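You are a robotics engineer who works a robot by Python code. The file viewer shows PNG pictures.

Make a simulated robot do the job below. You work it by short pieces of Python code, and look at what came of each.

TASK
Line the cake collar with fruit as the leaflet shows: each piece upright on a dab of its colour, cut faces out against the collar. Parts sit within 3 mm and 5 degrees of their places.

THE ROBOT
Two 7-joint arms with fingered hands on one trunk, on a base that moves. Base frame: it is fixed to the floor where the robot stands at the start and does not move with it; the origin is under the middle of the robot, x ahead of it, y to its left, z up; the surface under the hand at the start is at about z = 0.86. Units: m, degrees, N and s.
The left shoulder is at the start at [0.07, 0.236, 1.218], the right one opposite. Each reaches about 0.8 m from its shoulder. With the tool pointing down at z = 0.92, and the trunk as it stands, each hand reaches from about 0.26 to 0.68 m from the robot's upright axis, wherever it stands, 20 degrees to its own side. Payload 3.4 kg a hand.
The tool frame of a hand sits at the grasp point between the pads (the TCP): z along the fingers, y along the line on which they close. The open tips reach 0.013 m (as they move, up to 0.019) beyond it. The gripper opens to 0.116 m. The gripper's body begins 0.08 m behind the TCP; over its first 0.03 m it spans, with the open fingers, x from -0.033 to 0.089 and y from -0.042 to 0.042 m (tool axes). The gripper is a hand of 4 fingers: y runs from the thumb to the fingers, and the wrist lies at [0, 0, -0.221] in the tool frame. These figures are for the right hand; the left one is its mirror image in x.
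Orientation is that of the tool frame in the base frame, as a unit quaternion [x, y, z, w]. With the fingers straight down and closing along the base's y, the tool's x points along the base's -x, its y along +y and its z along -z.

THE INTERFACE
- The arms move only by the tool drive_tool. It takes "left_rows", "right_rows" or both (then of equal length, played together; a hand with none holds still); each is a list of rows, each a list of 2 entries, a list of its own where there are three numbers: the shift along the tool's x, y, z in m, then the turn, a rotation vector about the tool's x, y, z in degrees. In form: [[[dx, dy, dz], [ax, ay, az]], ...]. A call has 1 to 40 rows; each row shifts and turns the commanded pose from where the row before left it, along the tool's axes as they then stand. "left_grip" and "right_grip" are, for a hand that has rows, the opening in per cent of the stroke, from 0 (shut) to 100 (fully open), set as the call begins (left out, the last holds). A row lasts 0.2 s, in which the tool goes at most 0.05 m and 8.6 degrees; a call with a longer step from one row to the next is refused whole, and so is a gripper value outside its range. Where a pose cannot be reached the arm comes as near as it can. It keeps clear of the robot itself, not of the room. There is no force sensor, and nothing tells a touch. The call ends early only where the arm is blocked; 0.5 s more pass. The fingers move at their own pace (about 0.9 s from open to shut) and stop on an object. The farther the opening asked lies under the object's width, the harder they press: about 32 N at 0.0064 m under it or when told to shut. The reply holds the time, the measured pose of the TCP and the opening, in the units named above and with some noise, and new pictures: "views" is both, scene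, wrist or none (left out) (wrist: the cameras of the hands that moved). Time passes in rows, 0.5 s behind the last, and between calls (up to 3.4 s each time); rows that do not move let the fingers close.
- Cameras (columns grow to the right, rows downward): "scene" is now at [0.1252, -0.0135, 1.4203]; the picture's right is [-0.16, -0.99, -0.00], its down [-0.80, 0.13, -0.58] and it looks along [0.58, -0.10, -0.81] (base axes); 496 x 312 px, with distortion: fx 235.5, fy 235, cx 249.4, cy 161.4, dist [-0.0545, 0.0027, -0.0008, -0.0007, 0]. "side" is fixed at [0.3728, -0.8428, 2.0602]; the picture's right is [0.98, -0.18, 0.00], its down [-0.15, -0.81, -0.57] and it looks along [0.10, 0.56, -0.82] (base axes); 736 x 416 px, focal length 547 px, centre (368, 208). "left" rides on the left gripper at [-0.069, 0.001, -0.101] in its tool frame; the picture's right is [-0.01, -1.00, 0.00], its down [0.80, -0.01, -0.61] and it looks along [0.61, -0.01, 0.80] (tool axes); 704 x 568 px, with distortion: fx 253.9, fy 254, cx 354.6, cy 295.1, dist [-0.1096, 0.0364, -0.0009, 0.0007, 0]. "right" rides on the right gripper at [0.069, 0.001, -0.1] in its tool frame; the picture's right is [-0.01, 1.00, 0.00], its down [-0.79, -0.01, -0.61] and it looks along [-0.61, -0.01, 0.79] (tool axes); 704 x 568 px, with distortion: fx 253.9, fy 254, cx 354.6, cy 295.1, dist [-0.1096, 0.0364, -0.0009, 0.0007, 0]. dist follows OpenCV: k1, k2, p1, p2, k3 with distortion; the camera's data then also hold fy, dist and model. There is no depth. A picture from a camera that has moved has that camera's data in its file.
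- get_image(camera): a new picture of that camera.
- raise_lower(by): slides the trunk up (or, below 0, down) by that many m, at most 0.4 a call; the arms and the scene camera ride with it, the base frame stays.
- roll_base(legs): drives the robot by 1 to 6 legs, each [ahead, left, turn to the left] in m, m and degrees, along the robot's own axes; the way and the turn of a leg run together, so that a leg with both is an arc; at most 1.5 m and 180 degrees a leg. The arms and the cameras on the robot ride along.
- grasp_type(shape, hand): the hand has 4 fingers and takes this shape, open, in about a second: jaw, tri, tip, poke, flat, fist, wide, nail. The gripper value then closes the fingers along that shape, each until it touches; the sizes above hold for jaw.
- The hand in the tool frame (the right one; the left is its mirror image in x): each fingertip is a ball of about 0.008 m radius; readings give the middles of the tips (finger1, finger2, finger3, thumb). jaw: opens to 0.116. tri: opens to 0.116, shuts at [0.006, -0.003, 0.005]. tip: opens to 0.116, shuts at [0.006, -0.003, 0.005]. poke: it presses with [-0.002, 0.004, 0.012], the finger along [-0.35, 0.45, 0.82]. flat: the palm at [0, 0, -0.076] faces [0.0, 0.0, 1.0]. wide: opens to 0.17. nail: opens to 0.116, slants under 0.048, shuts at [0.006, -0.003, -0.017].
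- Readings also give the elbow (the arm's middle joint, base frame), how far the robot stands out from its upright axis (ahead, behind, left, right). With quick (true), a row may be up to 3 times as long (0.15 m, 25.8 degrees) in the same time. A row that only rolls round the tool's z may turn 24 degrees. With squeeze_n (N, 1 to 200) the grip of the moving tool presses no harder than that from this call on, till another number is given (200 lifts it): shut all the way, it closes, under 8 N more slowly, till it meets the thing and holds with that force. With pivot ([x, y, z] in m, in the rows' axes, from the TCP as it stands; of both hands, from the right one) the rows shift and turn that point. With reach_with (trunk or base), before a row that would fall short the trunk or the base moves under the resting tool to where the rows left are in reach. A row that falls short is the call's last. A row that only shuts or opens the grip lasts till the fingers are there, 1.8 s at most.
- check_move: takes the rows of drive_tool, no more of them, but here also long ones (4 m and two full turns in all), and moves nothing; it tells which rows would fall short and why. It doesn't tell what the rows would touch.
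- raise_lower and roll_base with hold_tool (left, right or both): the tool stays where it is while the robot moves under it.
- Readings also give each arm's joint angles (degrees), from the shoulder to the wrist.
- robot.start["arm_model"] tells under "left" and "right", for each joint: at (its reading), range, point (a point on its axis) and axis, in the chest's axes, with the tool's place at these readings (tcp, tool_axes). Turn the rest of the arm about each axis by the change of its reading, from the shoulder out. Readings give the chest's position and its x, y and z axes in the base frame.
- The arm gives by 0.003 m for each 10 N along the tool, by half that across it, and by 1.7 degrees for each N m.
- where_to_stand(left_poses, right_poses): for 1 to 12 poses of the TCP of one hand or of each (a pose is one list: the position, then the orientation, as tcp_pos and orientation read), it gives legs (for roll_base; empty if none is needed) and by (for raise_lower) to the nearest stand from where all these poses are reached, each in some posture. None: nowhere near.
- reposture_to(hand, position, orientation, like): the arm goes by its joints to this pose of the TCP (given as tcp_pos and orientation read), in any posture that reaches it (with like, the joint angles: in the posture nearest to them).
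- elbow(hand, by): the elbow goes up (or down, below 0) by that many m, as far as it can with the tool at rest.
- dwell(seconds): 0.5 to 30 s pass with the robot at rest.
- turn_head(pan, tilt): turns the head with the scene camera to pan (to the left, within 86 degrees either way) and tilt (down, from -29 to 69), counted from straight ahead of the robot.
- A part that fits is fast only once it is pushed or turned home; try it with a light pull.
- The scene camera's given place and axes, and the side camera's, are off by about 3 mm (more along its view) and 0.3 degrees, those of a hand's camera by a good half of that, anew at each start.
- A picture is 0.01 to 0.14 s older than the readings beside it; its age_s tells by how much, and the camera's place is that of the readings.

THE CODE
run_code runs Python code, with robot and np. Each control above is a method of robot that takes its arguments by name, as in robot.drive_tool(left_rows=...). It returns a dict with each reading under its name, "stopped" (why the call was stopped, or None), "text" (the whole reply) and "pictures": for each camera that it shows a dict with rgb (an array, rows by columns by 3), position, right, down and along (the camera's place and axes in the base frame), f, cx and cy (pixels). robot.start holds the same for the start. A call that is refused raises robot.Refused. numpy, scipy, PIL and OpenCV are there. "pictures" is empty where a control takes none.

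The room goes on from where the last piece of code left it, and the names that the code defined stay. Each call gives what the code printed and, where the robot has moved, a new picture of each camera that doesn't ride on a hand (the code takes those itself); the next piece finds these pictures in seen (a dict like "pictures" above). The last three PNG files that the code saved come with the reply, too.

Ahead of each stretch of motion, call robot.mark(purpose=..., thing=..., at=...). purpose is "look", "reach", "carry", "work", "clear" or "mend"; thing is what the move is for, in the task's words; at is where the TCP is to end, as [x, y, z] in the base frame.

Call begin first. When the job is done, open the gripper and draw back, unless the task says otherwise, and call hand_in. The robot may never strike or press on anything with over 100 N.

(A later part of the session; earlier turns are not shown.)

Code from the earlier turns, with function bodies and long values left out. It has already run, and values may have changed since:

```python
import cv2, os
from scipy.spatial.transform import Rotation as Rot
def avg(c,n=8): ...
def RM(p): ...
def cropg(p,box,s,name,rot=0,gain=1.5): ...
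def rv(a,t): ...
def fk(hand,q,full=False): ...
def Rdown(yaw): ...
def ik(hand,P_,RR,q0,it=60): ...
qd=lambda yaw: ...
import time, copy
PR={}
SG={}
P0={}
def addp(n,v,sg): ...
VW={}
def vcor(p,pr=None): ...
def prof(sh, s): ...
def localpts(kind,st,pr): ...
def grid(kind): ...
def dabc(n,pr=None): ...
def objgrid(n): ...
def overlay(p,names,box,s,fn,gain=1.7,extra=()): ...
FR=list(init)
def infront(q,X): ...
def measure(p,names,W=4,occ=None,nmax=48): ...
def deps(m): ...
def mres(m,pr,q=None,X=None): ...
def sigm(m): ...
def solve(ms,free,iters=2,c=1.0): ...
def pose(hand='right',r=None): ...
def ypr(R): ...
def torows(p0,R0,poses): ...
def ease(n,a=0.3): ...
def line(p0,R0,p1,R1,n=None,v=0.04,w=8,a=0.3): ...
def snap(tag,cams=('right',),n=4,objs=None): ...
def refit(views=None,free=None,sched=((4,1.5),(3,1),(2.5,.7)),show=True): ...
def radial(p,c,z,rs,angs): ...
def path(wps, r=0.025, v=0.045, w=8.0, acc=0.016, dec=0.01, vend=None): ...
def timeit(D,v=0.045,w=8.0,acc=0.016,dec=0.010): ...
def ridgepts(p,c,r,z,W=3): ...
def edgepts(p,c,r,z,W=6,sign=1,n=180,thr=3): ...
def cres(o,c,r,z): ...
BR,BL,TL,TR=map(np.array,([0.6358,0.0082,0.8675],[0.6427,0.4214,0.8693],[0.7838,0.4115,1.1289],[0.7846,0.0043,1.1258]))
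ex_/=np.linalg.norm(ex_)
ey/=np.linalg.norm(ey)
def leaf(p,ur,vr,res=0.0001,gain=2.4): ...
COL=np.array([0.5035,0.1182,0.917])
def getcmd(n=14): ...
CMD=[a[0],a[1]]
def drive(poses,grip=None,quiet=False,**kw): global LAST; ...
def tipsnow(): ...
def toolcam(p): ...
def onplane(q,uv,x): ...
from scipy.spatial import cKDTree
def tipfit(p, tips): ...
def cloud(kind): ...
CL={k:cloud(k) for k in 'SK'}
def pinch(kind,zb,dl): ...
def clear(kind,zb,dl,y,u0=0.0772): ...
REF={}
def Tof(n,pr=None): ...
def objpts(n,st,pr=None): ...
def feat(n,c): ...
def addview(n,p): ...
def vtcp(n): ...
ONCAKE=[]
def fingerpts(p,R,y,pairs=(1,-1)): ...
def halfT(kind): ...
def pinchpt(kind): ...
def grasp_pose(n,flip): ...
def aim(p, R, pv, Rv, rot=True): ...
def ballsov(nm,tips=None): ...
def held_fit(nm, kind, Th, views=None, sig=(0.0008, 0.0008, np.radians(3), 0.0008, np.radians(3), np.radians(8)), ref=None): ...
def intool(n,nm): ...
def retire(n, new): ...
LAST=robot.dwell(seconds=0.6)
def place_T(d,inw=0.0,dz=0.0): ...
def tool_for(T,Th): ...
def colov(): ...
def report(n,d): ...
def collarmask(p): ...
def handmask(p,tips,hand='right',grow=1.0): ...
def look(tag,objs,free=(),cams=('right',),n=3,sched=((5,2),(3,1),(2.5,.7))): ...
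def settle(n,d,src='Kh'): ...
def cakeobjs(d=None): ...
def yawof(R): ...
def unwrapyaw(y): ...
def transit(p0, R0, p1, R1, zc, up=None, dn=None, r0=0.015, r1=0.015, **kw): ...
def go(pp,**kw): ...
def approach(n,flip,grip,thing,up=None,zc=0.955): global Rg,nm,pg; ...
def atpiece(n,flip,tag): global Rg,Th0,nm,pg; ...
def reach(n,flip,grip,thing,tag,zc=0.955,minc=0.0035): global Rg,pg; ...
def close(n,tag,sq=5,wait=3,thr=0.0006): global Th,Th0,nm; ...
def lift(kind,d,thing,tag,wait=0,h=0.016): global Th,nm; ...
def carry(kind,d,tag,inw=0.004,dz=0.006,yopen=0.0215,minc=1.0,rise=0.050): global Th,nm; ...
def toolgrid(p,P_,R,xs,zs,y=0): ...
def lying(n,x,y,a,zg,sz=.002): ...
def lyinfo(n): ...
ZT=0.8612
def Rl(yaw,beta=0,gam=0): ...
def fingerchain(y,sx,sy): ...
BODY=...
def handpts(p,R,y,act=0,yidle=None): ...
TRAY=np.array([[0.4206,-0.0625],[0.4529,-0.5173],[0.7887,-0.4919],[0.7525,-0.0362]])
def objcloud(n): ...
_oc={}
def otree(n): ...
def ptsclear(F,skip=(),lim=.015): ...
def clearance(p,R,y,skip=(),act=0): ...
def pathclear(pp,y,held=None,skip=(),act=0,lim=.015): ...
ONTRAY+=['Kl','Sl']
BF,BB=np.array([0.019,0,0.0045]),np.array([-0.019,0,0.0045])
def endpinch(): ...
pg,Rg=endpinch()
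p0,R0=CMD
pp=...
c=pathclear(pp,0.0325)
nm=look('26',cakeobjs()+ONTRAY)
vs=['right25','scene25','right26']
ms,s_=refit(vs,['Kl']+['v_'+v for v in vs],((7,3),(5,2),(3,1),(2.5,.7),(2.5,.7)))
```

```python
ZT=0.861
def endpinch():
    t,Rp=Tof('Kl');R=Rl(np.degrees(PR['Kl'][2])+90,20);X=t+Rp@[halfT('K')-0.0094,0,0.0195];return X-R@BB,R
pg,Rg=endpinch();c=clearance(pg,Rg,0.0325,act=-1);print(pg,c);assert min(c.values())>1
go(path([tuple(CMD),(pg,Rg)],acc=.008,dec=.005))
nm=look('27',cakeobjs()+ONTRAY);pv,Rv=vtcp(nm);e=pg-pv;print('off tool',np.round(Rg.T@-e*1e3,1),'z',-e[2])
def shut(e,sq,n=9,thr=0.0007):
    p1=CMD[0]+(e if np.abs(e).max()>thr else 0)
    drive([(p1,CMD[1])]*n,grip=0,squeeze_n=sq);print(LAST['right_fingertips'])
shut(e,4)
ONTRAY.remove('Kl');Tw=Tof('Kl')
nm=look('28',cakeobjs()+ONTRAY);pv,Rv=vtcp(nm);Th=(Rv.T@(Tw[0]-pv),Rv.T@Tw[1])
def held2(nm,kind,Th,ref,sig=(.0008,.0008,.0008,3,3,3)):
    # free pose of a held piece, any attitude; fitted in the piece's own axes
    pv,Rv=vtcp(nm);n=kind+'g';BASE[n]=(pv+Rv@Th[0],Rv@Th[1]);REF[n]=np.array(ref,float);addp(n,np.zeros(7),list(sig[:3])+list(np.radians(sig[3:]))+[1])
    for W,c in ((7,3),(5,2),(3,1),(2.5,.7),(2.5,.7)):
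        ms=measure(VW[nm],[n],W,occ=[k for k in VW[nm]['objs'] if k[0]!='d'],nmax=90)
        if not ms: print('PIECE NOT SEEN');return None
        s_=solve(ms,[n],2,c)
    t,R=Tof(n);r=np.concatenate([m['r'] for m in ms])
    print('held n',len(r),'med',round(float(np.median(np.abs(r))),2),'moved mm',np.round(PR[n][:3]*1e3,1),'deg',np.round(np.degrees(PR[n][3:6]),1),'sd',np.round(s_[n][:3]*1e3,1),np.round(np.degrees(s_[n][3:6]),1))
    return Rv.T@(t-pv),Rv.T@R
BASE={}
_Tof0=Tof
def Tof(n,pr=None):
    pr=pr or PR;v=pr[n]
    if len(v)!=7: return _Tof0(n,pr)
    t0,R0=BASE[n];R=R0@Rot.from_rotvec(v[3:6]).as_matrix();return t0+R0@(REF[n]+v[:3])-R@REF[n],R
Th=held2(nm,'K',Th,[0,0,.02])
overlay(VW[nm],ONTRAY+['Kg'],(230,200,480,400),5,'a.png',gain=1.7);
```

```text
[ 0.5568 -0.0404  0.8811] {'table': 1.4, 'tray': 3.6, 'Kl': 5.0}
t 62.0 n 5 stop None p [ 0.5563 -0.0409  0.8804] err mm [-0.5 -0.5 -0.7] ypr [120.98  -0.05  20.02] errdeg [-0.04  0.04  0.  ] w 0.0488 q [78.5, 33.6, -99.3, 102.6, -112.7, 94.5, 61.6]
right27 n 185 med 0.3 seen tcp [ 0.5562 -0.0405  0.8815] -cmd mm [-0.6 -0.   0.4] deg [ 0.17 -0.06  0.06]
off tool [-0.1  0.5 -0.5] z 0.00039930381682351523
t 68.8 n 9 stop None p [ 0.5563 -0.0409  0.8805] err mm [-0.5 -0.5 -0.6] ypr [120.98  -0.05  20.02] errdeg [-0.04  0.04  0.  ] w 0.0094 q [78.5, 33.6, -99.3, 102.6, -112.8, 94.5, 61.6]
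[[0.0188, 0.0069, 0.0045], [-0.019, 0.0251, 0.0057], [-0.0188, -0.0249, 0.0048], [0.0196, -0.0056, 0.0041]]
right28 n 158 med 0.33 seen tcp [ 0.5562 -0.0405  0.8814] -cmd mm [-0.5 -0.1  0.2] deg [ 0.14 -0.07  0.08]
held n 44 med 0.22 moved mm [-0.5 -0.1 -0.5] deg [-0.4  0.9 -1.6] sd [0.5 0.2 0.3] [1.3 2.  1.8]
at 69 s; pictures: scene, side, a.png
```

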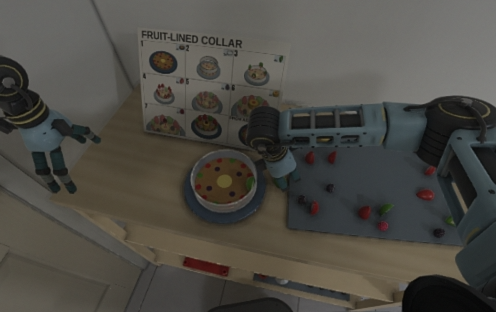

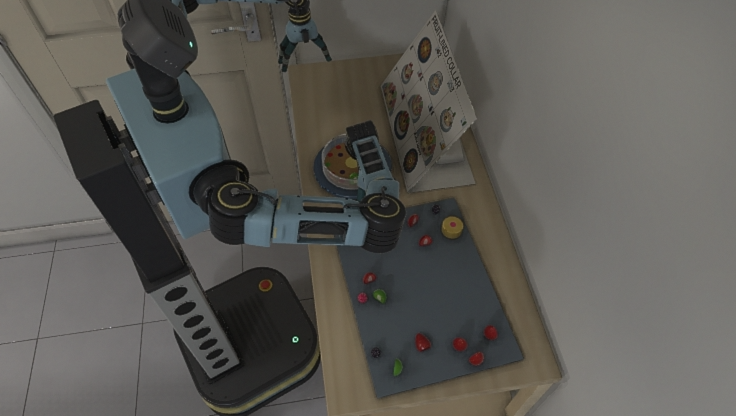

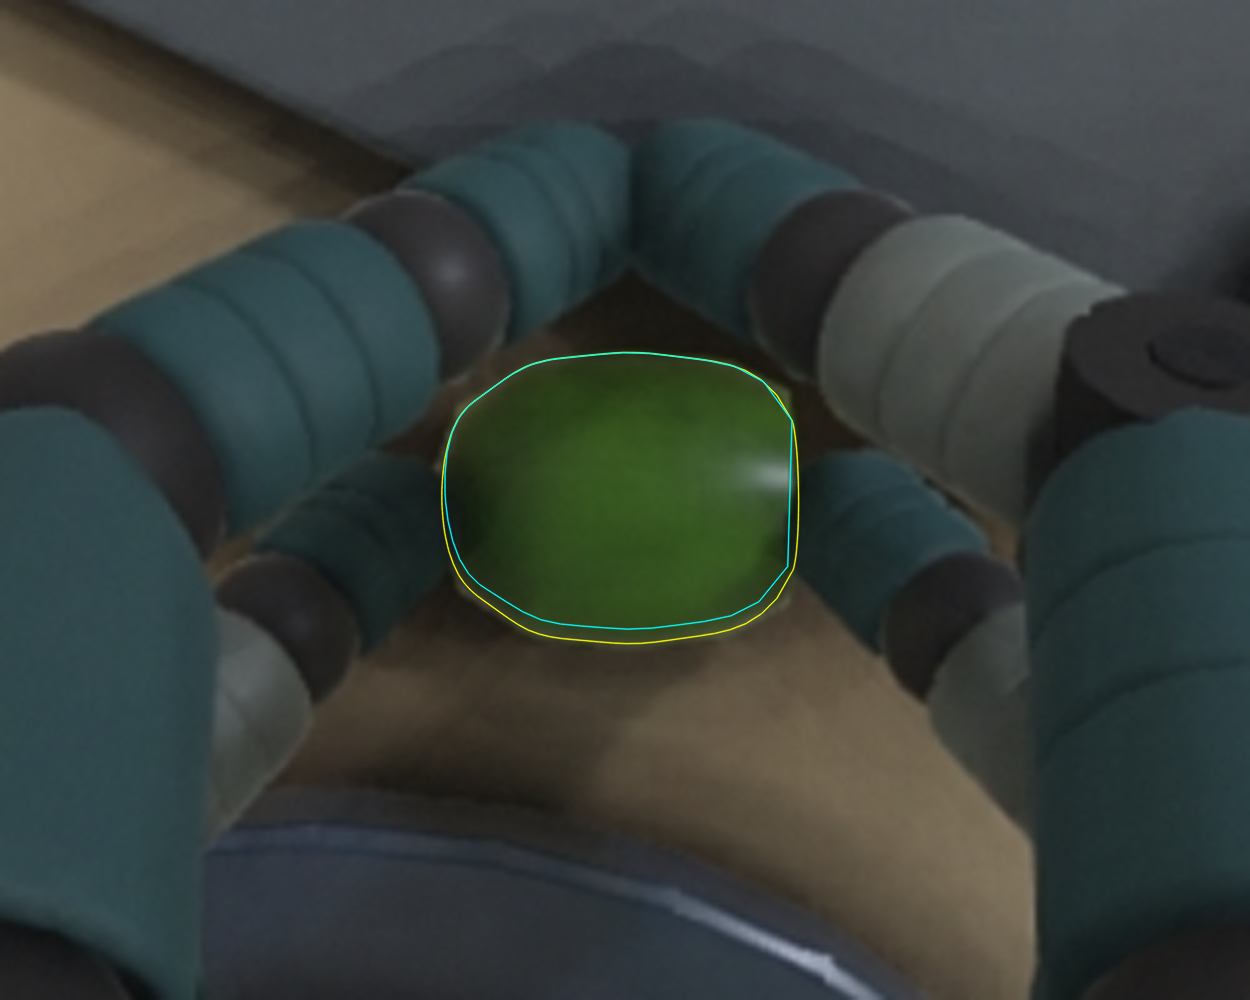

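```python
def lyingT(kind,x,y,a,zg):
    R=rv([0,0,1],np.radians(a))@rv([0,1,0],np.pi/2);return np.array([x,y,zg])-R@np.array([halfT(kind),0,0.02]),R
def leanpick(T,kind,zb,dl,lam):
    a=np.degrees(np.arctan2(T[1][1,2],T[1][0,2]));R=Rl(a,lam);X=T[0]+T[1]@[halfT(kind)-dl,0,zb];return X-R@BB,R
chest=np.array(LAST['chest position']);CA=np.array(LAST['chest axes']).T
def ikw(p,R,q0=None):
    q,e=ik('right',CA.T@(p-chest),CA.T@R,q0 if q0 is not None else LAST['right_joint angles'],it=100);return np.round(q),round(e,4),np.round(chest+CA@fk('right',q,True)[2][3],3)
for (x,y,a) in [(0.70,-0.33,170),(0.69,-0.31,150),(0.68,-0.30,180),(0.66,-0.30,200)]:
    T=lyingT('K',x,y,a,PR['ztray'][0]);p,R=leanpick(T,'K',0.024,0.0088,68)
    pd,Rd=tool_for(T,Th)
    print(x,y,a,'lean',clearance(p,R,0.029,skip=['K1'],act=-1),ikw(p,R,[50,60,-50,90,-80,60,-60]),'| put',ypr(Rd),clearance(pd,Rd,.032),ikw(pd,Rd,[55,80,-70,80,-90,80,-100]))
Tl=(R.T@(T[0]-p),R.T@T[1])
for d in ['dK0','dK3','dK6']:
    p,R=tool_for(place_T(d,0.0015),Tl);print(d,ypr(R),clearance(p,R,0.0238,act=-1),ikw(p,R,[70,20,-75,95,-105,95,180-yawof(R)%360]))
```

```text
0.7 -0.33 170 lean {'tray': 0.8, 'table': 8.2} (array([  46.,   90.,  -76.,  115., -162.,   51.,    4.]), np.float64(0.0689), array([ 0.351, -0.481,  1.203])) | put [-100.33    0.98   18.32] {'tray': 0.6, 'table': 8.0} (array([  55.,   74.,  -66.,   71.,  -78.,   70., -158.]), np.float64(0.0001), array([ 0.404, -0.441,  1.169]))
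0.69 -0.31 150 lean {'tray': 0.8, 'table': 8.2} (array([  97.,   56., -145.,  110., -162.,   88.,   50.]), np.float64(0.0204), array([ 0.465, -0.377,  1.216])) | put [-120.33    0.98   18.32] {'tray': 0.6, 'table': 8.0} (array([  53.,   78.,  -68.,   83.,  -83.,   61., -130.]), np.float64(0.0), array([ 0.389, -0.455,  1.179]))
0.68 -0.3 180 lean {'tray': 0.8, 'table': 8.2} (array([ 120.,  116., -145.,  121., -162.,   29.,  -28.]), np.float64(0.0641), array([ 0.243, -0.499,  1.145])) | put [-90.33   0.98  18.32] {'tray': 0.6, 'table': 8.0} (array([  54.,   74.,  -67.,   78.,  -78.,   71., -161.]), np.float64(0.0002), array([ 0.402, -0.443,  1.17 ]))
0.66 -0.3 200 lean {'tray': 0.8, 'table': 8.2} (array([ 114.,  120., -145.,  116., -162.,    6.,  -42.]), np.float64(0.0306), array([ 0.222, -0.5  ,  1.148])) | put [-70.33   0.98  18.32] {'tray': 0.6, 'table': 8.0} (array([  32.,   72.,  -38.,   85.,  -90.,   82., -170.]), np.float64(0.02), array([ 0.389, -0.446,  1.143]))
dK0 [ -3.83  -0.   -22.  ] {'collar': 0.0, 'sponge': 1.6, 'Kp9': 11.3, 'plate': 13.3} (array([  72.,   15.,  -89.,   93., -129.,   92., -167.]), np.float64(0.0), array([ 0.488, -0.184,  1.135]))
dK3 [ 86.17  -0.   -22.  ] {'collar': 0.2, 'sponge': 1.6, 'plate': 13.3} (array([  61.,   22.,  -76.,   96., -118.,   73.,   94.]), np.float64(0.0), array([ 0.477, -0.221,  1.098]))
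dK6 [176.17  -0.   -22.  ] {'sponge': 1.6, 'collar': 1.7, 'Kp9': 11.9, 'plate': 13.3} (array([ 64.,  14., -74.,  80., -95.,  95.,  -2.]), np.float64(0.0002), array([ 0.476, -0.183,  1.105]))
at 69 s; pictures: none, as the robot has not moved
```

```python
def iktrack(poses,q0):
    q=np.array(q0,float);worst=0
    for p,R in poses:
        q,e=ik('right',CA.T@(p-chest),CA.T@R,q,it=40);worst=max(worst,e)
    return np.round(q),round(worst,4),np.round(chest+CA@fk('right',q,True)[2][3],3)
for (x,y,a) in [(0.67,-0.27,215),(0.66,-0.25,225),(0.66,-0.25,235),(0.64,-0.24,245),(0.63,-0.235,255),(0.62,-0.235,265)]:
    T=lyingT('K',x,y,a,PR['ztray'][0]);p,R=leanpick(T,'K',0.024,0.0088,68)
    pd,Rd=tool_for(T,Th)
    ps=line(p+[0,0,.1],Rdown(a),p,R,n=12)
    q0=ikw(p+[0,0,.1],Rdown(a),[55,80,-70,90,-85,80,-100])[0]
    print(x,y,a,'lean',clearance(p,R,0.029,skip=['K1'],act=-1),iktrack(ps,q0),'\n   put',ypr(Rd),clearance(pd,Rd,.032),ikw(pd,Rd,[55,80,-70,80,-90,80,120]))
p,R=leanpick(Tof('Sl'),'S',0.020,0.0088,70);print('S5',clearance(p,R,0.029,skip=['K1','S4'],act=-1))
ps=line(p+[0,0,.1],Rdown(101),p,R,n=12);q0=ikw(p+[0,0,.1],Rdown(101),[55,80,-70,90,-85,80,0])[0];print(iktrack(ps,q0))
```

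```text
0.67 -0.27 215 lean {'tray': 0.8, 'table': 8.2} (array([  75.,   95., -123.,  106.,  -99.,  -24.,  -95.]), np.float64(0.0002), array([ 0.323, -0.493,  1.204])) 
   put [-55.33   0.98  18.32] {'tray': 0.6, 'table': 8.0} (array([ 58.,  67., -67.,  74., -82.,  84., 169.]), np.float64(0.0), array([ 0.425, -0.419,  1.157]))
0.66 -0.25 225 lean {'tray': 0.8, 'table': 8.2} (array([ 113.,  108., -145.,  111.,  -36.,   10., -170.]), np.float64(0.0324), array([ 0.272, -0.501,  1.169])) 
   put [-45.33   0.98  18.32] {'tray': 0.6, 'table': 8.0} (array([ 58.,  65., -68.,  77., -83.,  86., 164.]), np.float64(0.0), array([ 0.43 , -0.412,  1.155]))
0.66 -0.25 235 lean {'tray': 0.8, 'table': 8.2} (array([ 117.,  108., -145.,  107.,  -39.,   22., -170.]), np.float64(0.041), array([ 0.276, -0.5  ,  1.167])) 
   put [-35.33   0.98  18.32] {'tray': 0.6, 'table': 8.0} (array([ 59.,  63., -68.,  75., -85.,  89., 155.]), np.float64(0.0001), array([ 0.435, -0.406,  1.152]))
0.64 -0.24 245 lean {'tray': 0.8, 'table': 8.2} (array([ 120.,  110., -145.,  106.,  -44.,   33., -170.]), np.float64(0.0478), array([ 0.27 , -0.5  ,  1.159])) 
   put [-25.33   0.98  18.32] {'tray': 0.6, 'table': 8.0, 'S3': 10.4} (array([ 58.,  65., -69.,  81., -86.,  90., 150.]), np.float64(0.0), array([ 0.431, -0.41 ,  1.154]))
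0.63 -0.235 255 lean {'tray': 0.8, 'table': 8.2} (array([ 123.,  110., -145.,  105.,  -47.,   42., -170.]), np.float64(0.0592), array([ 0.274, -0.498,  1.157])) 
   put [-15.33   0.98  18.32] {'tray': 0.6, 'table': 8.0, 'S3': 10.9} (array([ 59.,  64., -69.,  84., -88.,  92., 143.]), np.float64(0.0), array([ 0.432, -0.409,  1.153]))
0.62 -0.235 265 lean {'tray': 0.8, 'table': 8.2} (array([ 126.,  111., -145.,  104.,  -50.,   51., -170.]), np.float64(0.0724), array([ 0.275, -0.497,  1.152])) 
   put [-5.33  0.98 18.32] {'tray': 0.6, 'S3': 4.4, 'table': 8.0} (array([ 58.,  65., -70.,  87., -90.,  94., 136.]), np.float64(0.0), array([ 0.43 , -0.411,  1.154]))
S5 {'tray': 0.8, 'Sl': 7.0, 'table': 8.2}
(array([  79.,   66., -124.,  106., -143.,  113.,   65.]), np.float64(0.0001), array([ 0.433, -0.415,  1.177]))
at 69 s; pictures: none, as the robot has not moved
```

```python
def chk(wps):
    c=robot.check_move(right_rows=torows(*CMD,wps));return c['text'].split('\nright fingertips')[0][:330]
up=lambda h:np.array([0,0,h])
for (x,y,a) in [(0.62,-0.35,85),(0.62,-0.35,100),(0.63,-0.35,115),(0.67,-0.27,210)]:
    T=lyingT('K',x,y,a,PR['ztray'][0]);p,R=leanpick(T,'K',0.024,0.0088,68);pd,Rd=tool_for(T,Th)
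    Tl=(R.T@(T[0]-p),R.T@T[1]);pf,Rf=tool_for(place_T('dK3',0.0015),Tl)
    ps=line(p+[0,0,.1],Rdown(a),p,R,n=12);q0=ikw(p+[0,0,.1],Rdown(a),[55,80,-70,90,-85,80,100-a])[0]
    print(x,y,a,clearance(p,R,0.029,act=-1),iktrack(ps,q0),clearance(pd,Rd,.032))
    w=[(CMD[0]+up(.07),CMD[1]),(pd+up(.06),Rd),(pd,Rd),(pd+up(.06),Rd),(p+up(.08),Rl(a,30)),(p+up(.04),R),(p,R),(p+up(.06),R),(p+up(.09),Rl(a,20)),(pf+up(.05),Rf),(pf,Rf)]
    print('   ',chk(w))
p,R=leanpick(Tof('Sl'),'S',0.020,0.0088,70)
print('S5',chk([(CMD[0]+up(.07),CMD[1]),(p+up(.08),Rl(101,20)),(p+up(.04),R),(p,R)]))
```

```text
0.62 -0.35 85 {'tray': 0.8, 'table': 8.2} (array([  82.,   45., -123.,   79., -117.,  113.,   67.]), np.float64(0.0002), array([ 0.486, -0.325,  1.173])) {'tray': 0.6, 'table': 8.0}
    every row is in reach
0.62 -0.35 100 {'tray': 0.8, 'table': 8.2} (array([  80.,   52., -121.,   94., -133.,  113.,   64.]), np.float64(0.0001), array([ 0.472, -0.356,  1.171])) {'tray': 0.6, 'table': 8.0}
    every row is in reach
0.63 -0.35 115 {'tray': 0.8, 'table': 8.2} (array([  64.,   61., -103.,  104., -157.,  113.,   50.]), np.float64(0.0001), array([ 0.439, -0.398,  1.144])) {'tray': 0.6, 'table': 8.0}
    every row is in reach
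0.67 -0.27 210 {'tray': 0.8, 'table': 8.2} (array([ 111.,  110., -145.,  112., -162.,   -2.,  -39.]), np.float64(0.0287), array([ 0.264, -0.502,  1.169])) {'tray': 0.6, 'table': 8.0}
    right hand would fall short: row 2, 3, 4, 5, 7, 8 (row 2: joint 7 at its end (1 is at the shoulder); short by 0.011 m and 8.0 degrees; another posture of the arm reaches the last pose; with reach_with the robot looks for a place from which the rows are in reach)
S5 every row is in reach
at 72 s; pictures: scene, side
```

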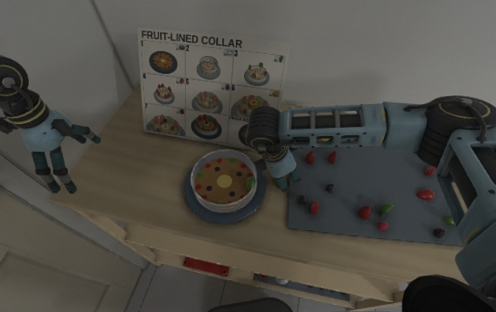

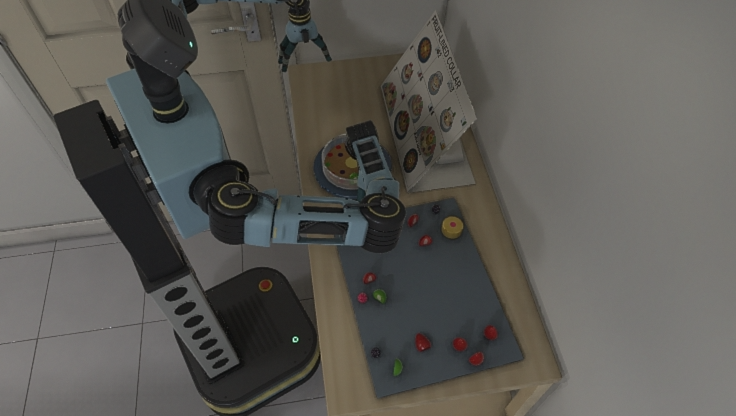

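```python
robot.mark(purpose='mend',thing='fallen kiwi half',at=[0.638,-0.35,0.888])
drive(path([tuple(CMD),(CMD[0]+up(.016),CMD[1])],acc=.006,dec=.012));print(LAST['right_fingertips'])
nm=look('29',cakeobjs()+ONTRAY);Th=held2(nm,'K',Th,[0,0,.02])
overlay(VW[nm],ONTRAY+['Kg'],(230,200,480,400),4,'a.png',gain=1.7);
```

```text
t 73.3 n 3 stop None p [ 0.556  -0.0403  0.8978] err mm [-0.8  0.1  0.7] ypr [120.98  -0.05  20.02] errdeg [-0.04  0.04  0.  ] w 0.0094 q [79.9, 34.2, -98.1, 104.1, -111.3, 96.3, 61.6]
[[0.0188, 0.0069, 0.0045], [-0.019, 0.0251, 0.0057], [-0.0188, -0.0249, 0.0048], [0.0196, -0.0056, 0.0041]]
right29 n 173 med 0.38 seen tcp [ 0.5558 -0.0404  0.8978] -cmd mm [-1.   0.   0.7] deg [ 0.06 -0.11  0.07]
held n 47 med 0.09 moved mm [-0.4 -0.1 -0. ] deg [-0.3 -0.6  0.5] sd [0.5 0.2 0.3] [1.3 2.  2.3]
at 74 s; pictures: scene, side, a.png
```

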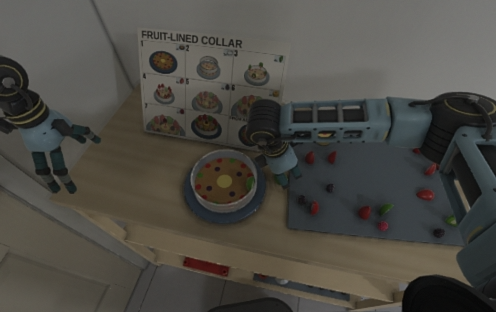

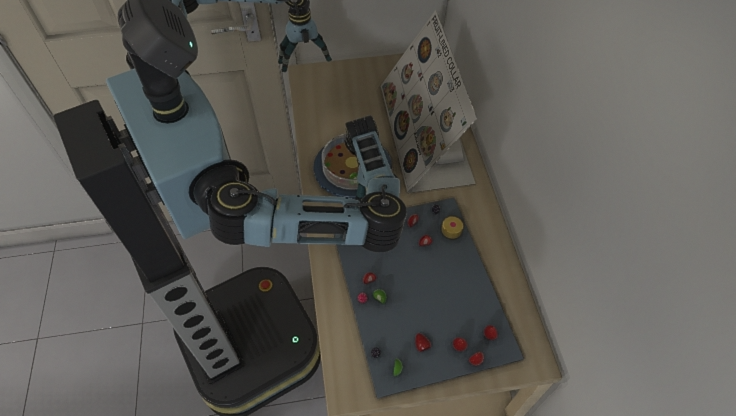

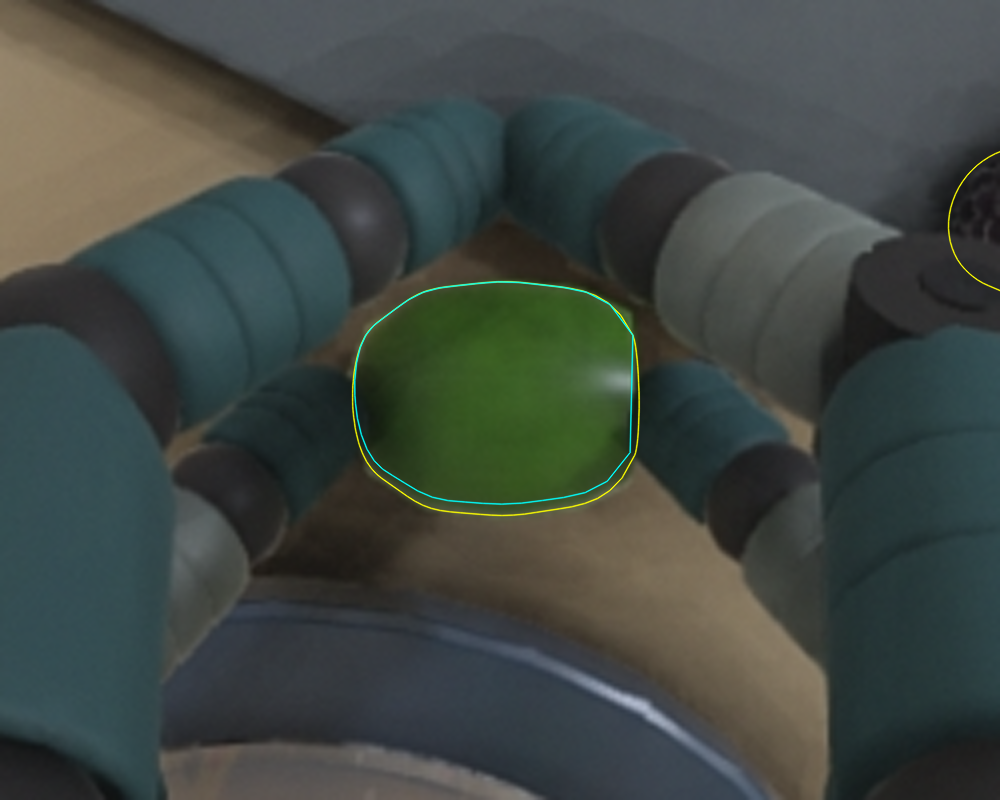

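```python
pv,Rv=vtcp('right28');Th=(Rv.T@(Tw[0]-pv),Rv.T@Tw[1])
T=lyingT('K',0.62,-0.355,103,PR['ztray'][0]+0.0008);pd,Rd=tool_for(T,Th)
pp=transit(*CMD,pd,Rd,0.944,r0=.02,r1=.025,acc=.014,dec=.006)
c=pathclear(pp,0.027,held=('K',Th));print(len(pp),c);assert all(v>5 for k,v in c.items() if 'tray' not in k) and min(c.values())>0.3
go(pp);print(LAST['right_fingertips'])
drive([tuple(CMD)],grip=42,squeeze_n=200)
retire('Kl','Kl0');lying('Kl',0.62,-0.355,103,PR['ztray'][0],.0002);ONTRAY.append('Kl')
nm=look('30',ONTRAY,['Kl']);lyinfo('Kl')
overlay(VW[nm],ONTRAY,(150,100,560,430),3,'a.png',gain=1.7);
```

```text
16 {'*tray': 0.8, 'tray': 2.4, '*table': 8.2, 'table': 9.8}
t 79.2 n 16 stop None p [ 0.6357 -0.3535  0.8884] err mm [-0.3 -1.1 -1.2] ypr [-167.14    0.24   19.5 ] errdeg [ 0.01  0.43 -0.21] w 0.0093 q [83.6, 99.4, -105.9, 110.2, -105.1, 50.2, -66.2]
[[0.0188, 0.0069, 0.0045], [-0.0189, 0.0238, 0.0041], [-0.0188, -0.0249, 0.0048], [0.0196, -0.0056, 0.0041]]
t 81.0 n 1 stop None p [ 0.6357 -0.3523  0.888 ] err mm [-0.3  0.1 -1.6] ypr [-166.91    0.19   19.61] errdeg [-0.02  0.31  0.01] w 0.049 q [83.4, 99.2, -106.0, 110.4, -105.6, 50.2, -65.6]
right30 n 196 med 0.33 seen tcp [ 0.6351 -0.3523  0.8886] -cmd mm [-0.9  0.  -1. ] deg [ 0.04  0.36 -0.06]
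Kl face centre [ 0.6193 -0.3568  0.8686] tip dir 104.2
at 81 s; pictures: scene, side, a.png
```

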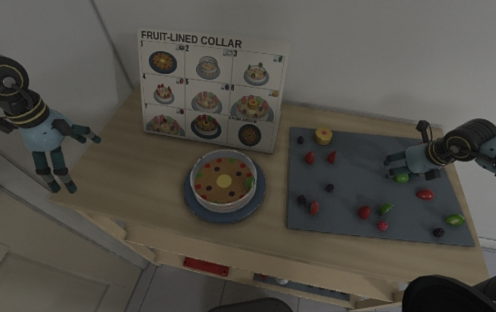

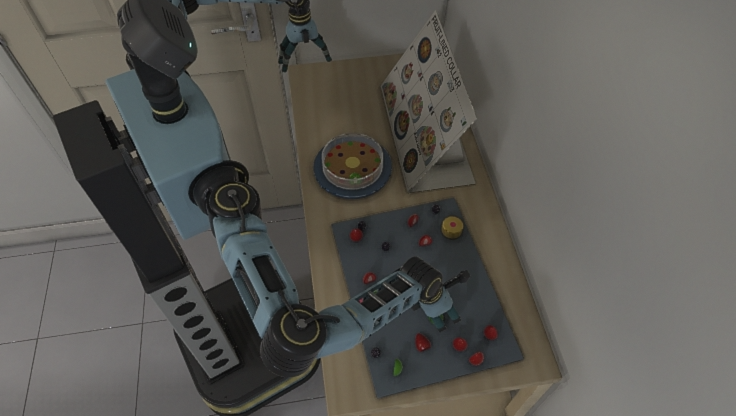

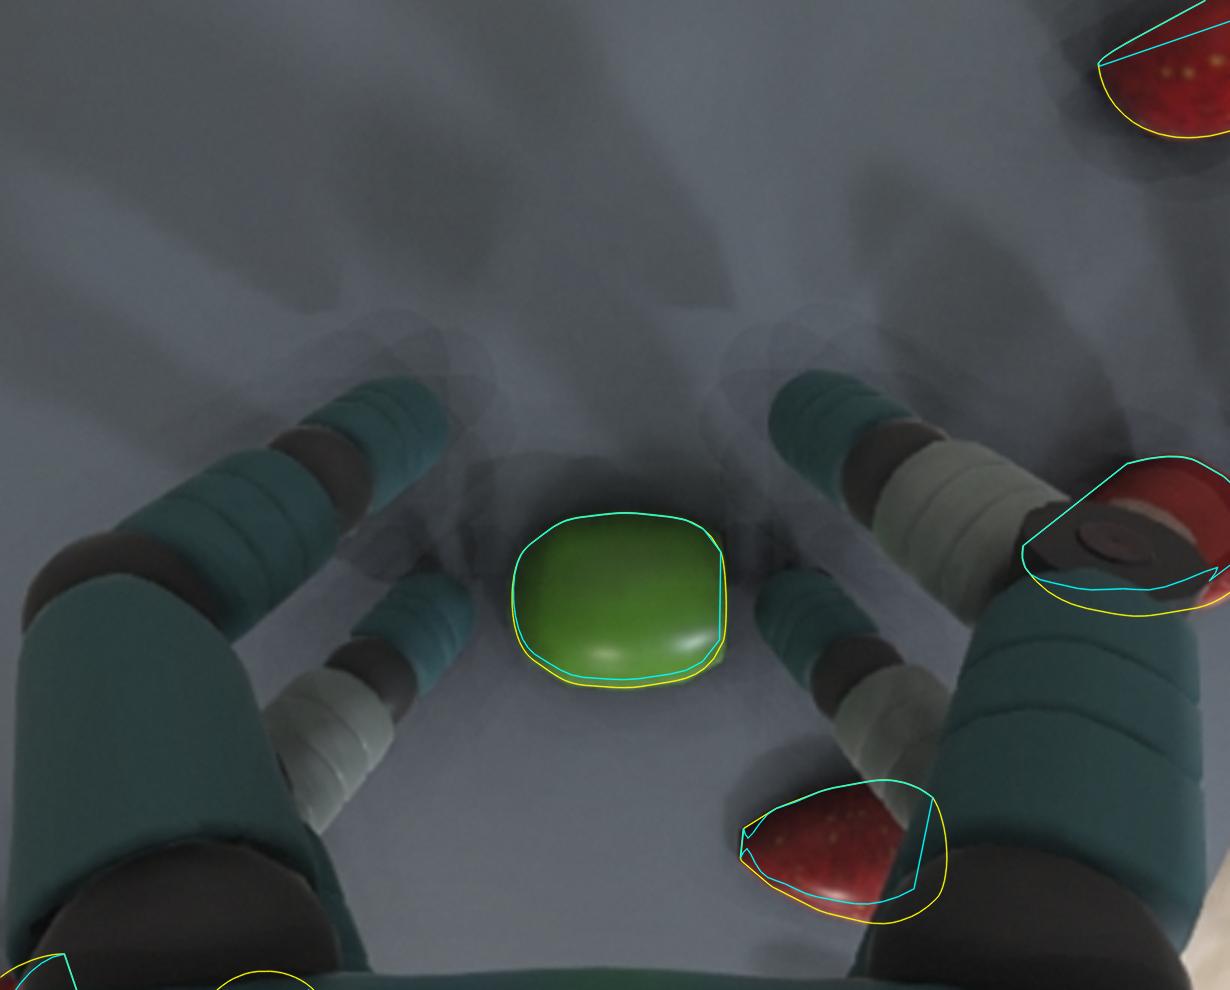

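```python
KN2=np.array([0,.07,.15,.25,.35,.45,.55,.65,.73,.80,.86,.91,.955,.985,1.0])
new={k:prof(PR['sh'+k],KN2) for k in 'SKBR'}
new['K'][0]=.012;new['K'][1]=.0135;new['S'][0]=.013;new['S'][-3:]=[.0048,.0028,.0006]
zz=KN2;new['B']=0.0102*np.sqrt(np.clip(1-((zz-.42)/.58)**2,0.002,1));new['R']=0.0106*np.sqrt(np.clip(1-((zz-.42)/.58)**2,0.002,1))
for k in 'SKBR': addp('sh'+k,np.r_[PR['sh'+k][:2]+[0.0008 if k in 'SK' else 0,0],new[k]],[.002,.03 if k in 'SK' else 1e-4]+[.0005 if k in 'SK' else .0002]*15)
SG['shK'][2]=SG['shS'][2]=.0015
KN=KN2
def prof(sh,s): return np.interp(s,KN,sh[2:])
def grid(kind):
    s=np.array([0,1.]) if kind=='Y' else KN
    t=np.linspace(0,np.pi,33) if kind in 'SK' else np.linspace(0,2*np.pi,64,endpoint=False)
    return np.array(np.meshgrid(s,t)).reshape(2,-1).T
for n in VW:
    if n.startswith('right') and 'tips' in VW[n]:
        VW[n]['mask']=handmask(VW[n],VW[n]['tips'])
        if VW[n]['name'] not in ('right2','right3','right4','right5'): VW[n]['mask']|=collarmask(VW[n])
VW['right22']['objs']+=['Sl']
use=[n for n in VW if VW[n]['objs'] and n not in('right11','right14','right15','right16','right10','right18','right28')]
free=[k for k in PR if k[-1] not in 'hg' and not(k.startswith('v_') and k[2:] not in use)]
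t0=time.time();ms,s_=refit(use,free,sched=((4,1.5),(3,1),(2.5,.7)));print(time.time()-t0)
for k in ['cam_right','ztray','cake','caked','shS','shK','shB','shR','shY']: print(k,np.round(PR[k]*1e3,1))
for k in 'SK':
    sh=PR['sh'+k];print(k,np.round(KN*sh[0]*1e3,1),np.round(np.degrees(np.arctan2(-np.diff(sh[2:]),np.diff(KN)*sh[0]))))
lyinfo('Kl');lyinfo('Sl');lyinfo('Kl0');report('Kp9','dK9')
overlay(VW['right30'],ONTRAY,(300,240,500,420),6,'a.png',gain=1.9)
overlay(VW['right8'],FR,(0,100,280,290),5,'b.png',gain=1.9)
overlay(VW['right3'],['S8','S2'],(70,270,180,355),9,'c.png',gain=1.9);
```

```text
scene0 580 0.19 | side0 601 0.18 | left0 593 0.07 | right0 704 0.12 | scene1 626 0.21 | left1 821 0.11 | right1 944 0.19 | right2 211 0.24 | left2 180 0.1 | scene2 435 0.23 | right3 93 0.25 | right6 653 0.07 | right7 574 0.06 | right8 482 0.2 | right9 194 0.25 | right12 228 0.24 | right13 199 0.22 | right17 175 0.21 | right19 121 0.06 | right20 189 0.06 | right21 200 0.06 | right22 120 0.25 | scene22 272 0.24 | right23 82 0.25 | right24 92 0.26 | right25 182 0.19 | scene25 257 0.25 | side25 292 0.22 | right26 179 0.37 | right27 150 0.27 | right29 175 0.34 | right30 196 0.24 | 
16.06648278236389
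cam_right [ 1.2  0.6 -0.1  0.9 -0.1 -0.6]
ztray [868.5]
cake [504.7 116.9 886.7 -66.7]
caked [68.8 68.9 43.9  7.8  7.7 19.9]
shS [ 40.8 998.5  12.2  14.1  15.6  16.4  16.2  15.4  14.4  12.6  10.9   9.7   8.1   5.7   5.    3.7   0.4]
shK [ 39.9 990.8  11.5  13.6  15.   16.1  16.6  16.9  16.6  16.2  15.6  14.   12.5  11.1   8.4   5.4   0.8]
shB [  25.1 1000.     7.7    8.1    9.6   10.2   10.4   10.3    9.9    9.2    8.5    7.6    6.6    5.6    4.     2.3    0.5]
shR [  21.4 1000.     7.3    8.5    9.5   10.2   10.6   10.5   10.3    9.7    8.9    8.     6.9    5.7    4.1    2.4    0.5]
shY [26.5 25.2]
S [ 0.   2.9  6.1 10.2 14.3 18.4 22.5 26.5 29.8 32.7 35.1 37.2 39.  40.2 40.8] [-34. -25. -11.   3.  11.  14.  23.  27.  23.  33.  50.  20.  46.  80.]
K [ 0.   2.8  6.  10.  14.  18.  22.  25.9 29.1 31.9 34.3 36.3 38.1 39.3 39.9] [-37. -24. -14.  -7.  -5.   5.   5.  10.  31.  32.  35.  56.  68.  83.]
Kl face centre [ 0.6194 -0.3566  0.8685] tip dir 104.4
Sl face centre [ 0.5746 -0.4155  0.8683] tip dir 101.4
Traceback (most recent call last):
  File "code58", line 25, in <module>
    lyinfo('Kl');lyinfo('Sl');lyinfo('Kl0');report('Kp9','dK9')
                              ~~~~~~^^^^^^^
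  File "code48", line 6, in lyinfo
    t,R=Tof(n);print(n,'face centre',t+R@REF[n],'tip dir',round(np.degrees(PR[n][2]),1))
                                         ~~~^^^
KeyError: 'Kl0'
at 81 s; pictures: none, as the robot has not moved
```

```python
def retire(n,new):
    addp(new,PR[n].copy(),SG[n])
    if n in REF: REF[new]=REF[n].copy()
    for v_ in VW.values(): v_['objs']=[new if k==n else k for k in v_.get('objs',[])]
lying('Kl0',0.5488,-0.0262,31,0.861)
def globalfit():
    use=[n for n in VW if VW[n]['objs'] and n not in SKIPV]
    free=[k for k in PR if k[-1] not in 'hg' and not(k.startswith('v_') and k[2:] not in use)]
    return refit(use,free,sched=((4,1.5),(3,1),(2.5,.7)),show=False)
SKIPV={'right11','right14','right15','right16','right10','right18','right28'}
ms,s_=globalfit()
for k in ['cam_right','ztray','cake','caked','shS','shK']: print(k,np.round(PR[k]*1e3,1))
lyinfo('Kl');lyinfo('Sl');lyinfo('Kl0');report('Kp9','dK9')
overlay(VW['right30'],ONTRAY,(300,240,500,420),6,'a.png',gain=1.9)
overlay(VW['right8'],[k for k in FR if k!='K2'],(0,100,280,290),5,'b.png',gain=1.9)
overlay(VW['right3'],['S8','S2'],(70,270,180,355),9,'c.png',gain=1.9);
```

```text
cam_right [ 1.2  0.6 -0.1  0.8 -0.1 -0.7]
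ztray [868.5]
cake [504.7 117.  886.6 -66.7]
caked [68.9 69.  44.   7.8  7.7 19.9]
shS [ 40.8 998.8  12.1  14.1  15.6  16.4  16.2  15.3  14.4  12.6  10.9   9.7   8.1   5.7   4.8   4.    0.3]
shK [ 39.9 994.   11.4  13.6  15.   16.   16.5  16.9  16.6  16.2  15.6  14.1  12.5  11.1   8.4   5.5   0.8]
Kl face centre [ 0.6193 -0.3566  0.8685] tip dir 104.4
Sl face centre [ 0.5746 -0.4155  0.8683] tip dir 101.4
Kl0 face centre [ 0.5492 -0.0267  0.8609] tip dir 31.6
Kp9 at dK9 radial/tangent/up mm [-0.5  0.6  0.1] deg [0.  0.  0.4]
at 81 s; pictures: a.png, b.png, c.png
```

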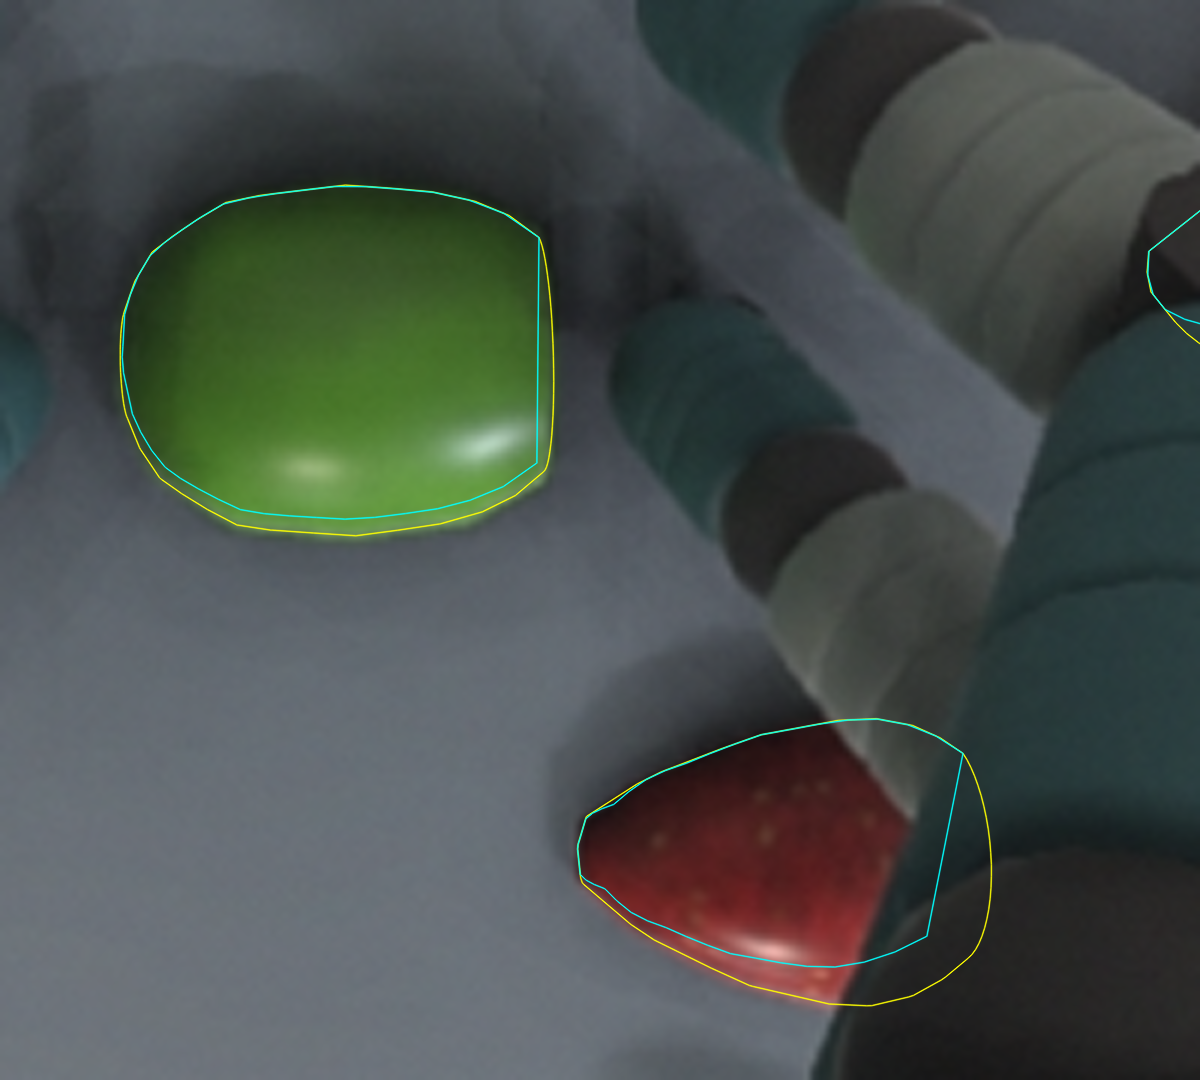

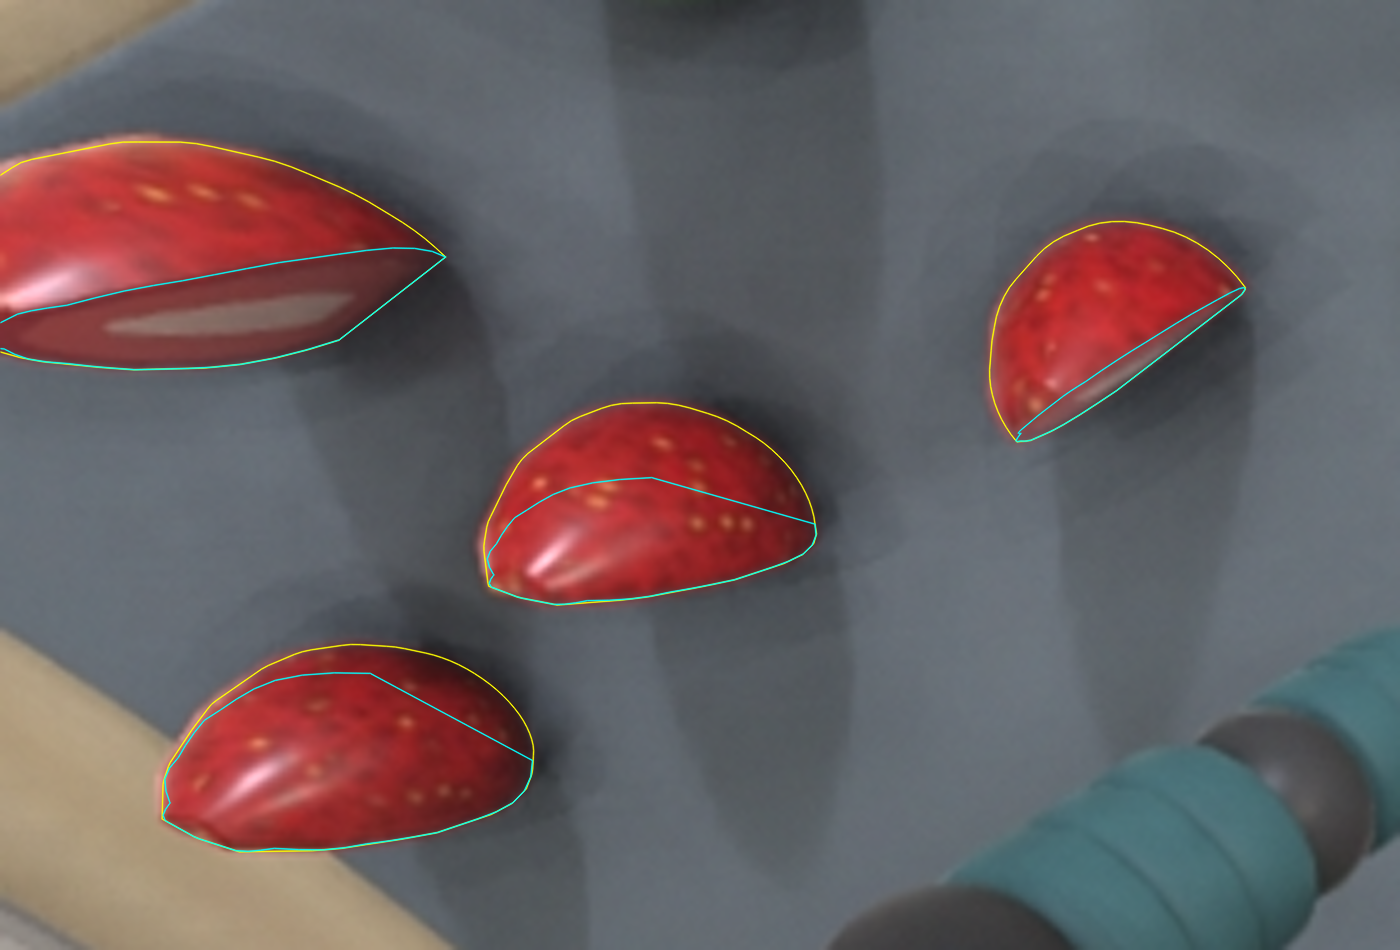

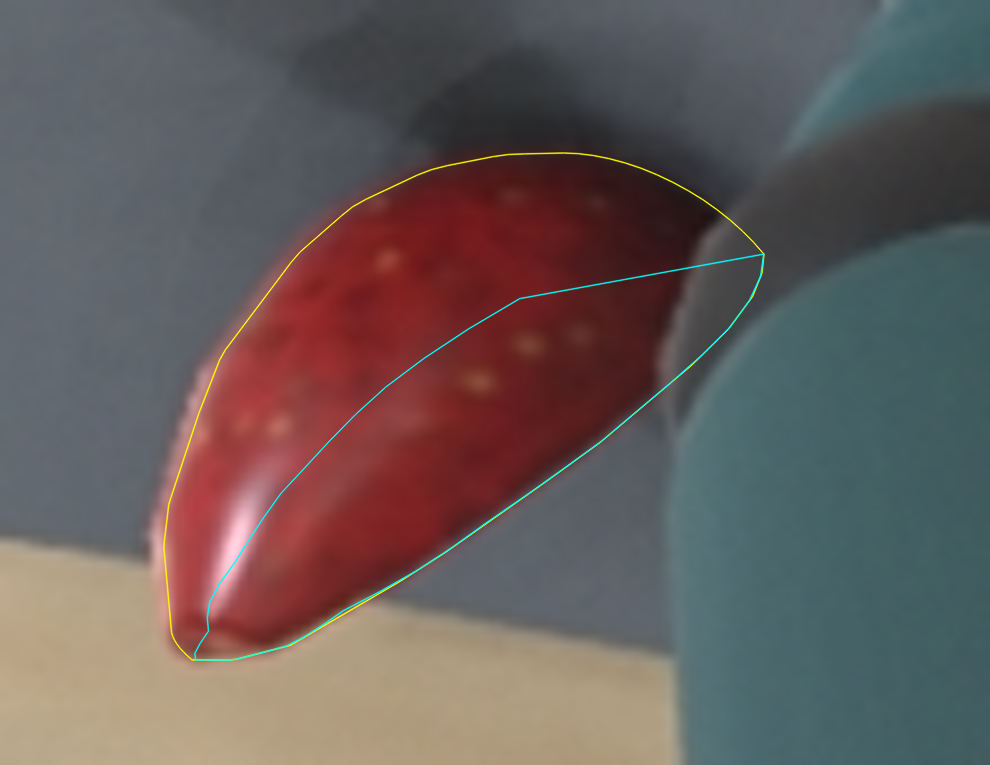

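```python
PR['shS'][13]=0.0065;PR['shS'][14]=0.0051;P0['shS']=PR['shS'].copy();SG['shS'][2:]=0.0002;P0['shK']=PR['shK'].copy();SG['shK'][2:]=0.0002
CL={k:cloud(k) for k in 'SK'};TR_={k:cKDTree(CL[k]) for k in CL};_oc.clear()
pg,Rg=leanpick(Tof('Kl'),'K',0.024,0.0084,68);print(pg,clearance(pg,Rg,0.029,act=-1))
p0,R0=CMD;a=np.degrees(PR['Kl'][2])
pp=path([(p0,R0),(p0+up(.03),R0),((p0+pg)/2+up(.045),Rl(145,35)),(pg+up(.04),Rl(a,62)),(pg+up(.012),Rg)],r=[0,.012,.01,.012,0],acc=.012,dec=.008)
c=pathclear(pp,0.0325);print(len(pp),c,iktrack(pp,LAST['right_joint angles']));print(chk(pp))
```

```text
[ 0.6191 -0.3556  0.8962] {'tray': 0.4, 'Kl': 5.8, 'table': 7.9}
18 {'Kl': 4.2, 'tray': 4.5, 'table': 12.0} (array([  82.,   56., -123.,  100., -137.,  113.,   62.]), np.float64(0.0001), array([ 0.465, -0.373,  1.18 ]))
every row is in reach
at 81 s; pictures: scene, side
```

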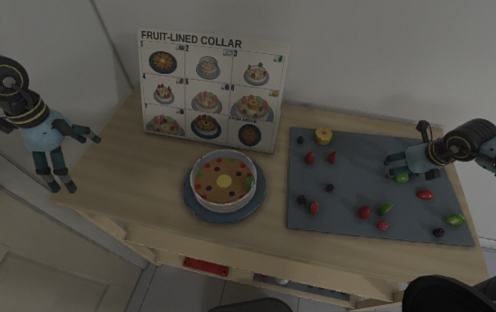

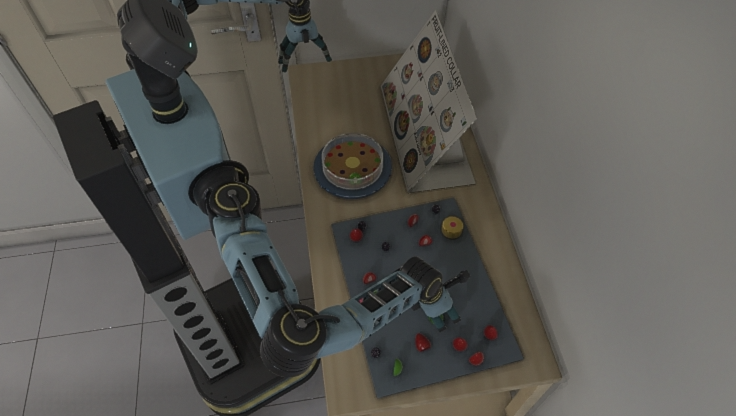

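```python
robot.mark(purpose='mend',thing='fallen kiwi half',at=[float(x) for x in pg])
go(pp);print(LAST['right_elbow'],LAST['chest position'])
nm=look('31',ONTRAY,['Kl']);lyinfo('Kl')
overlay(VW[nm],ONTRAY,(100,50,610,430),2.6,'a.png',gain=1.7,extra=ballsov(nm))
cropg(avg('scene',4),(280,90,496,250),6,'b.png',gain=1.8);
```

```text
t 85.1 n 18 stop None p [ 0.6195 -0.3525  0.9095] err mm [0.4 3.1 1.3] ypr [104.49  -0.14  67.95] errdeg [0.01 0.17 0.12] w 0.0487 q [77.9, 56.7, -116.9, 100.6, -139.9, 115.1, 60.0]
[0.4582, -0.3794, 1.1702] [0.0846, -0.0399, 1.2204]
right31 n 249 med 0.16 seen tcp [ 0.6176 -0.3546  0.9092] -cmd mm [-1.4  1.   1. ] deg [-0.04  0.17  0.16]
Kl face centre [ 0.6191 -0.3571  0.8685] tip dir 103.7
at 85 s; pictures: scene, side, a.png, b.png
```

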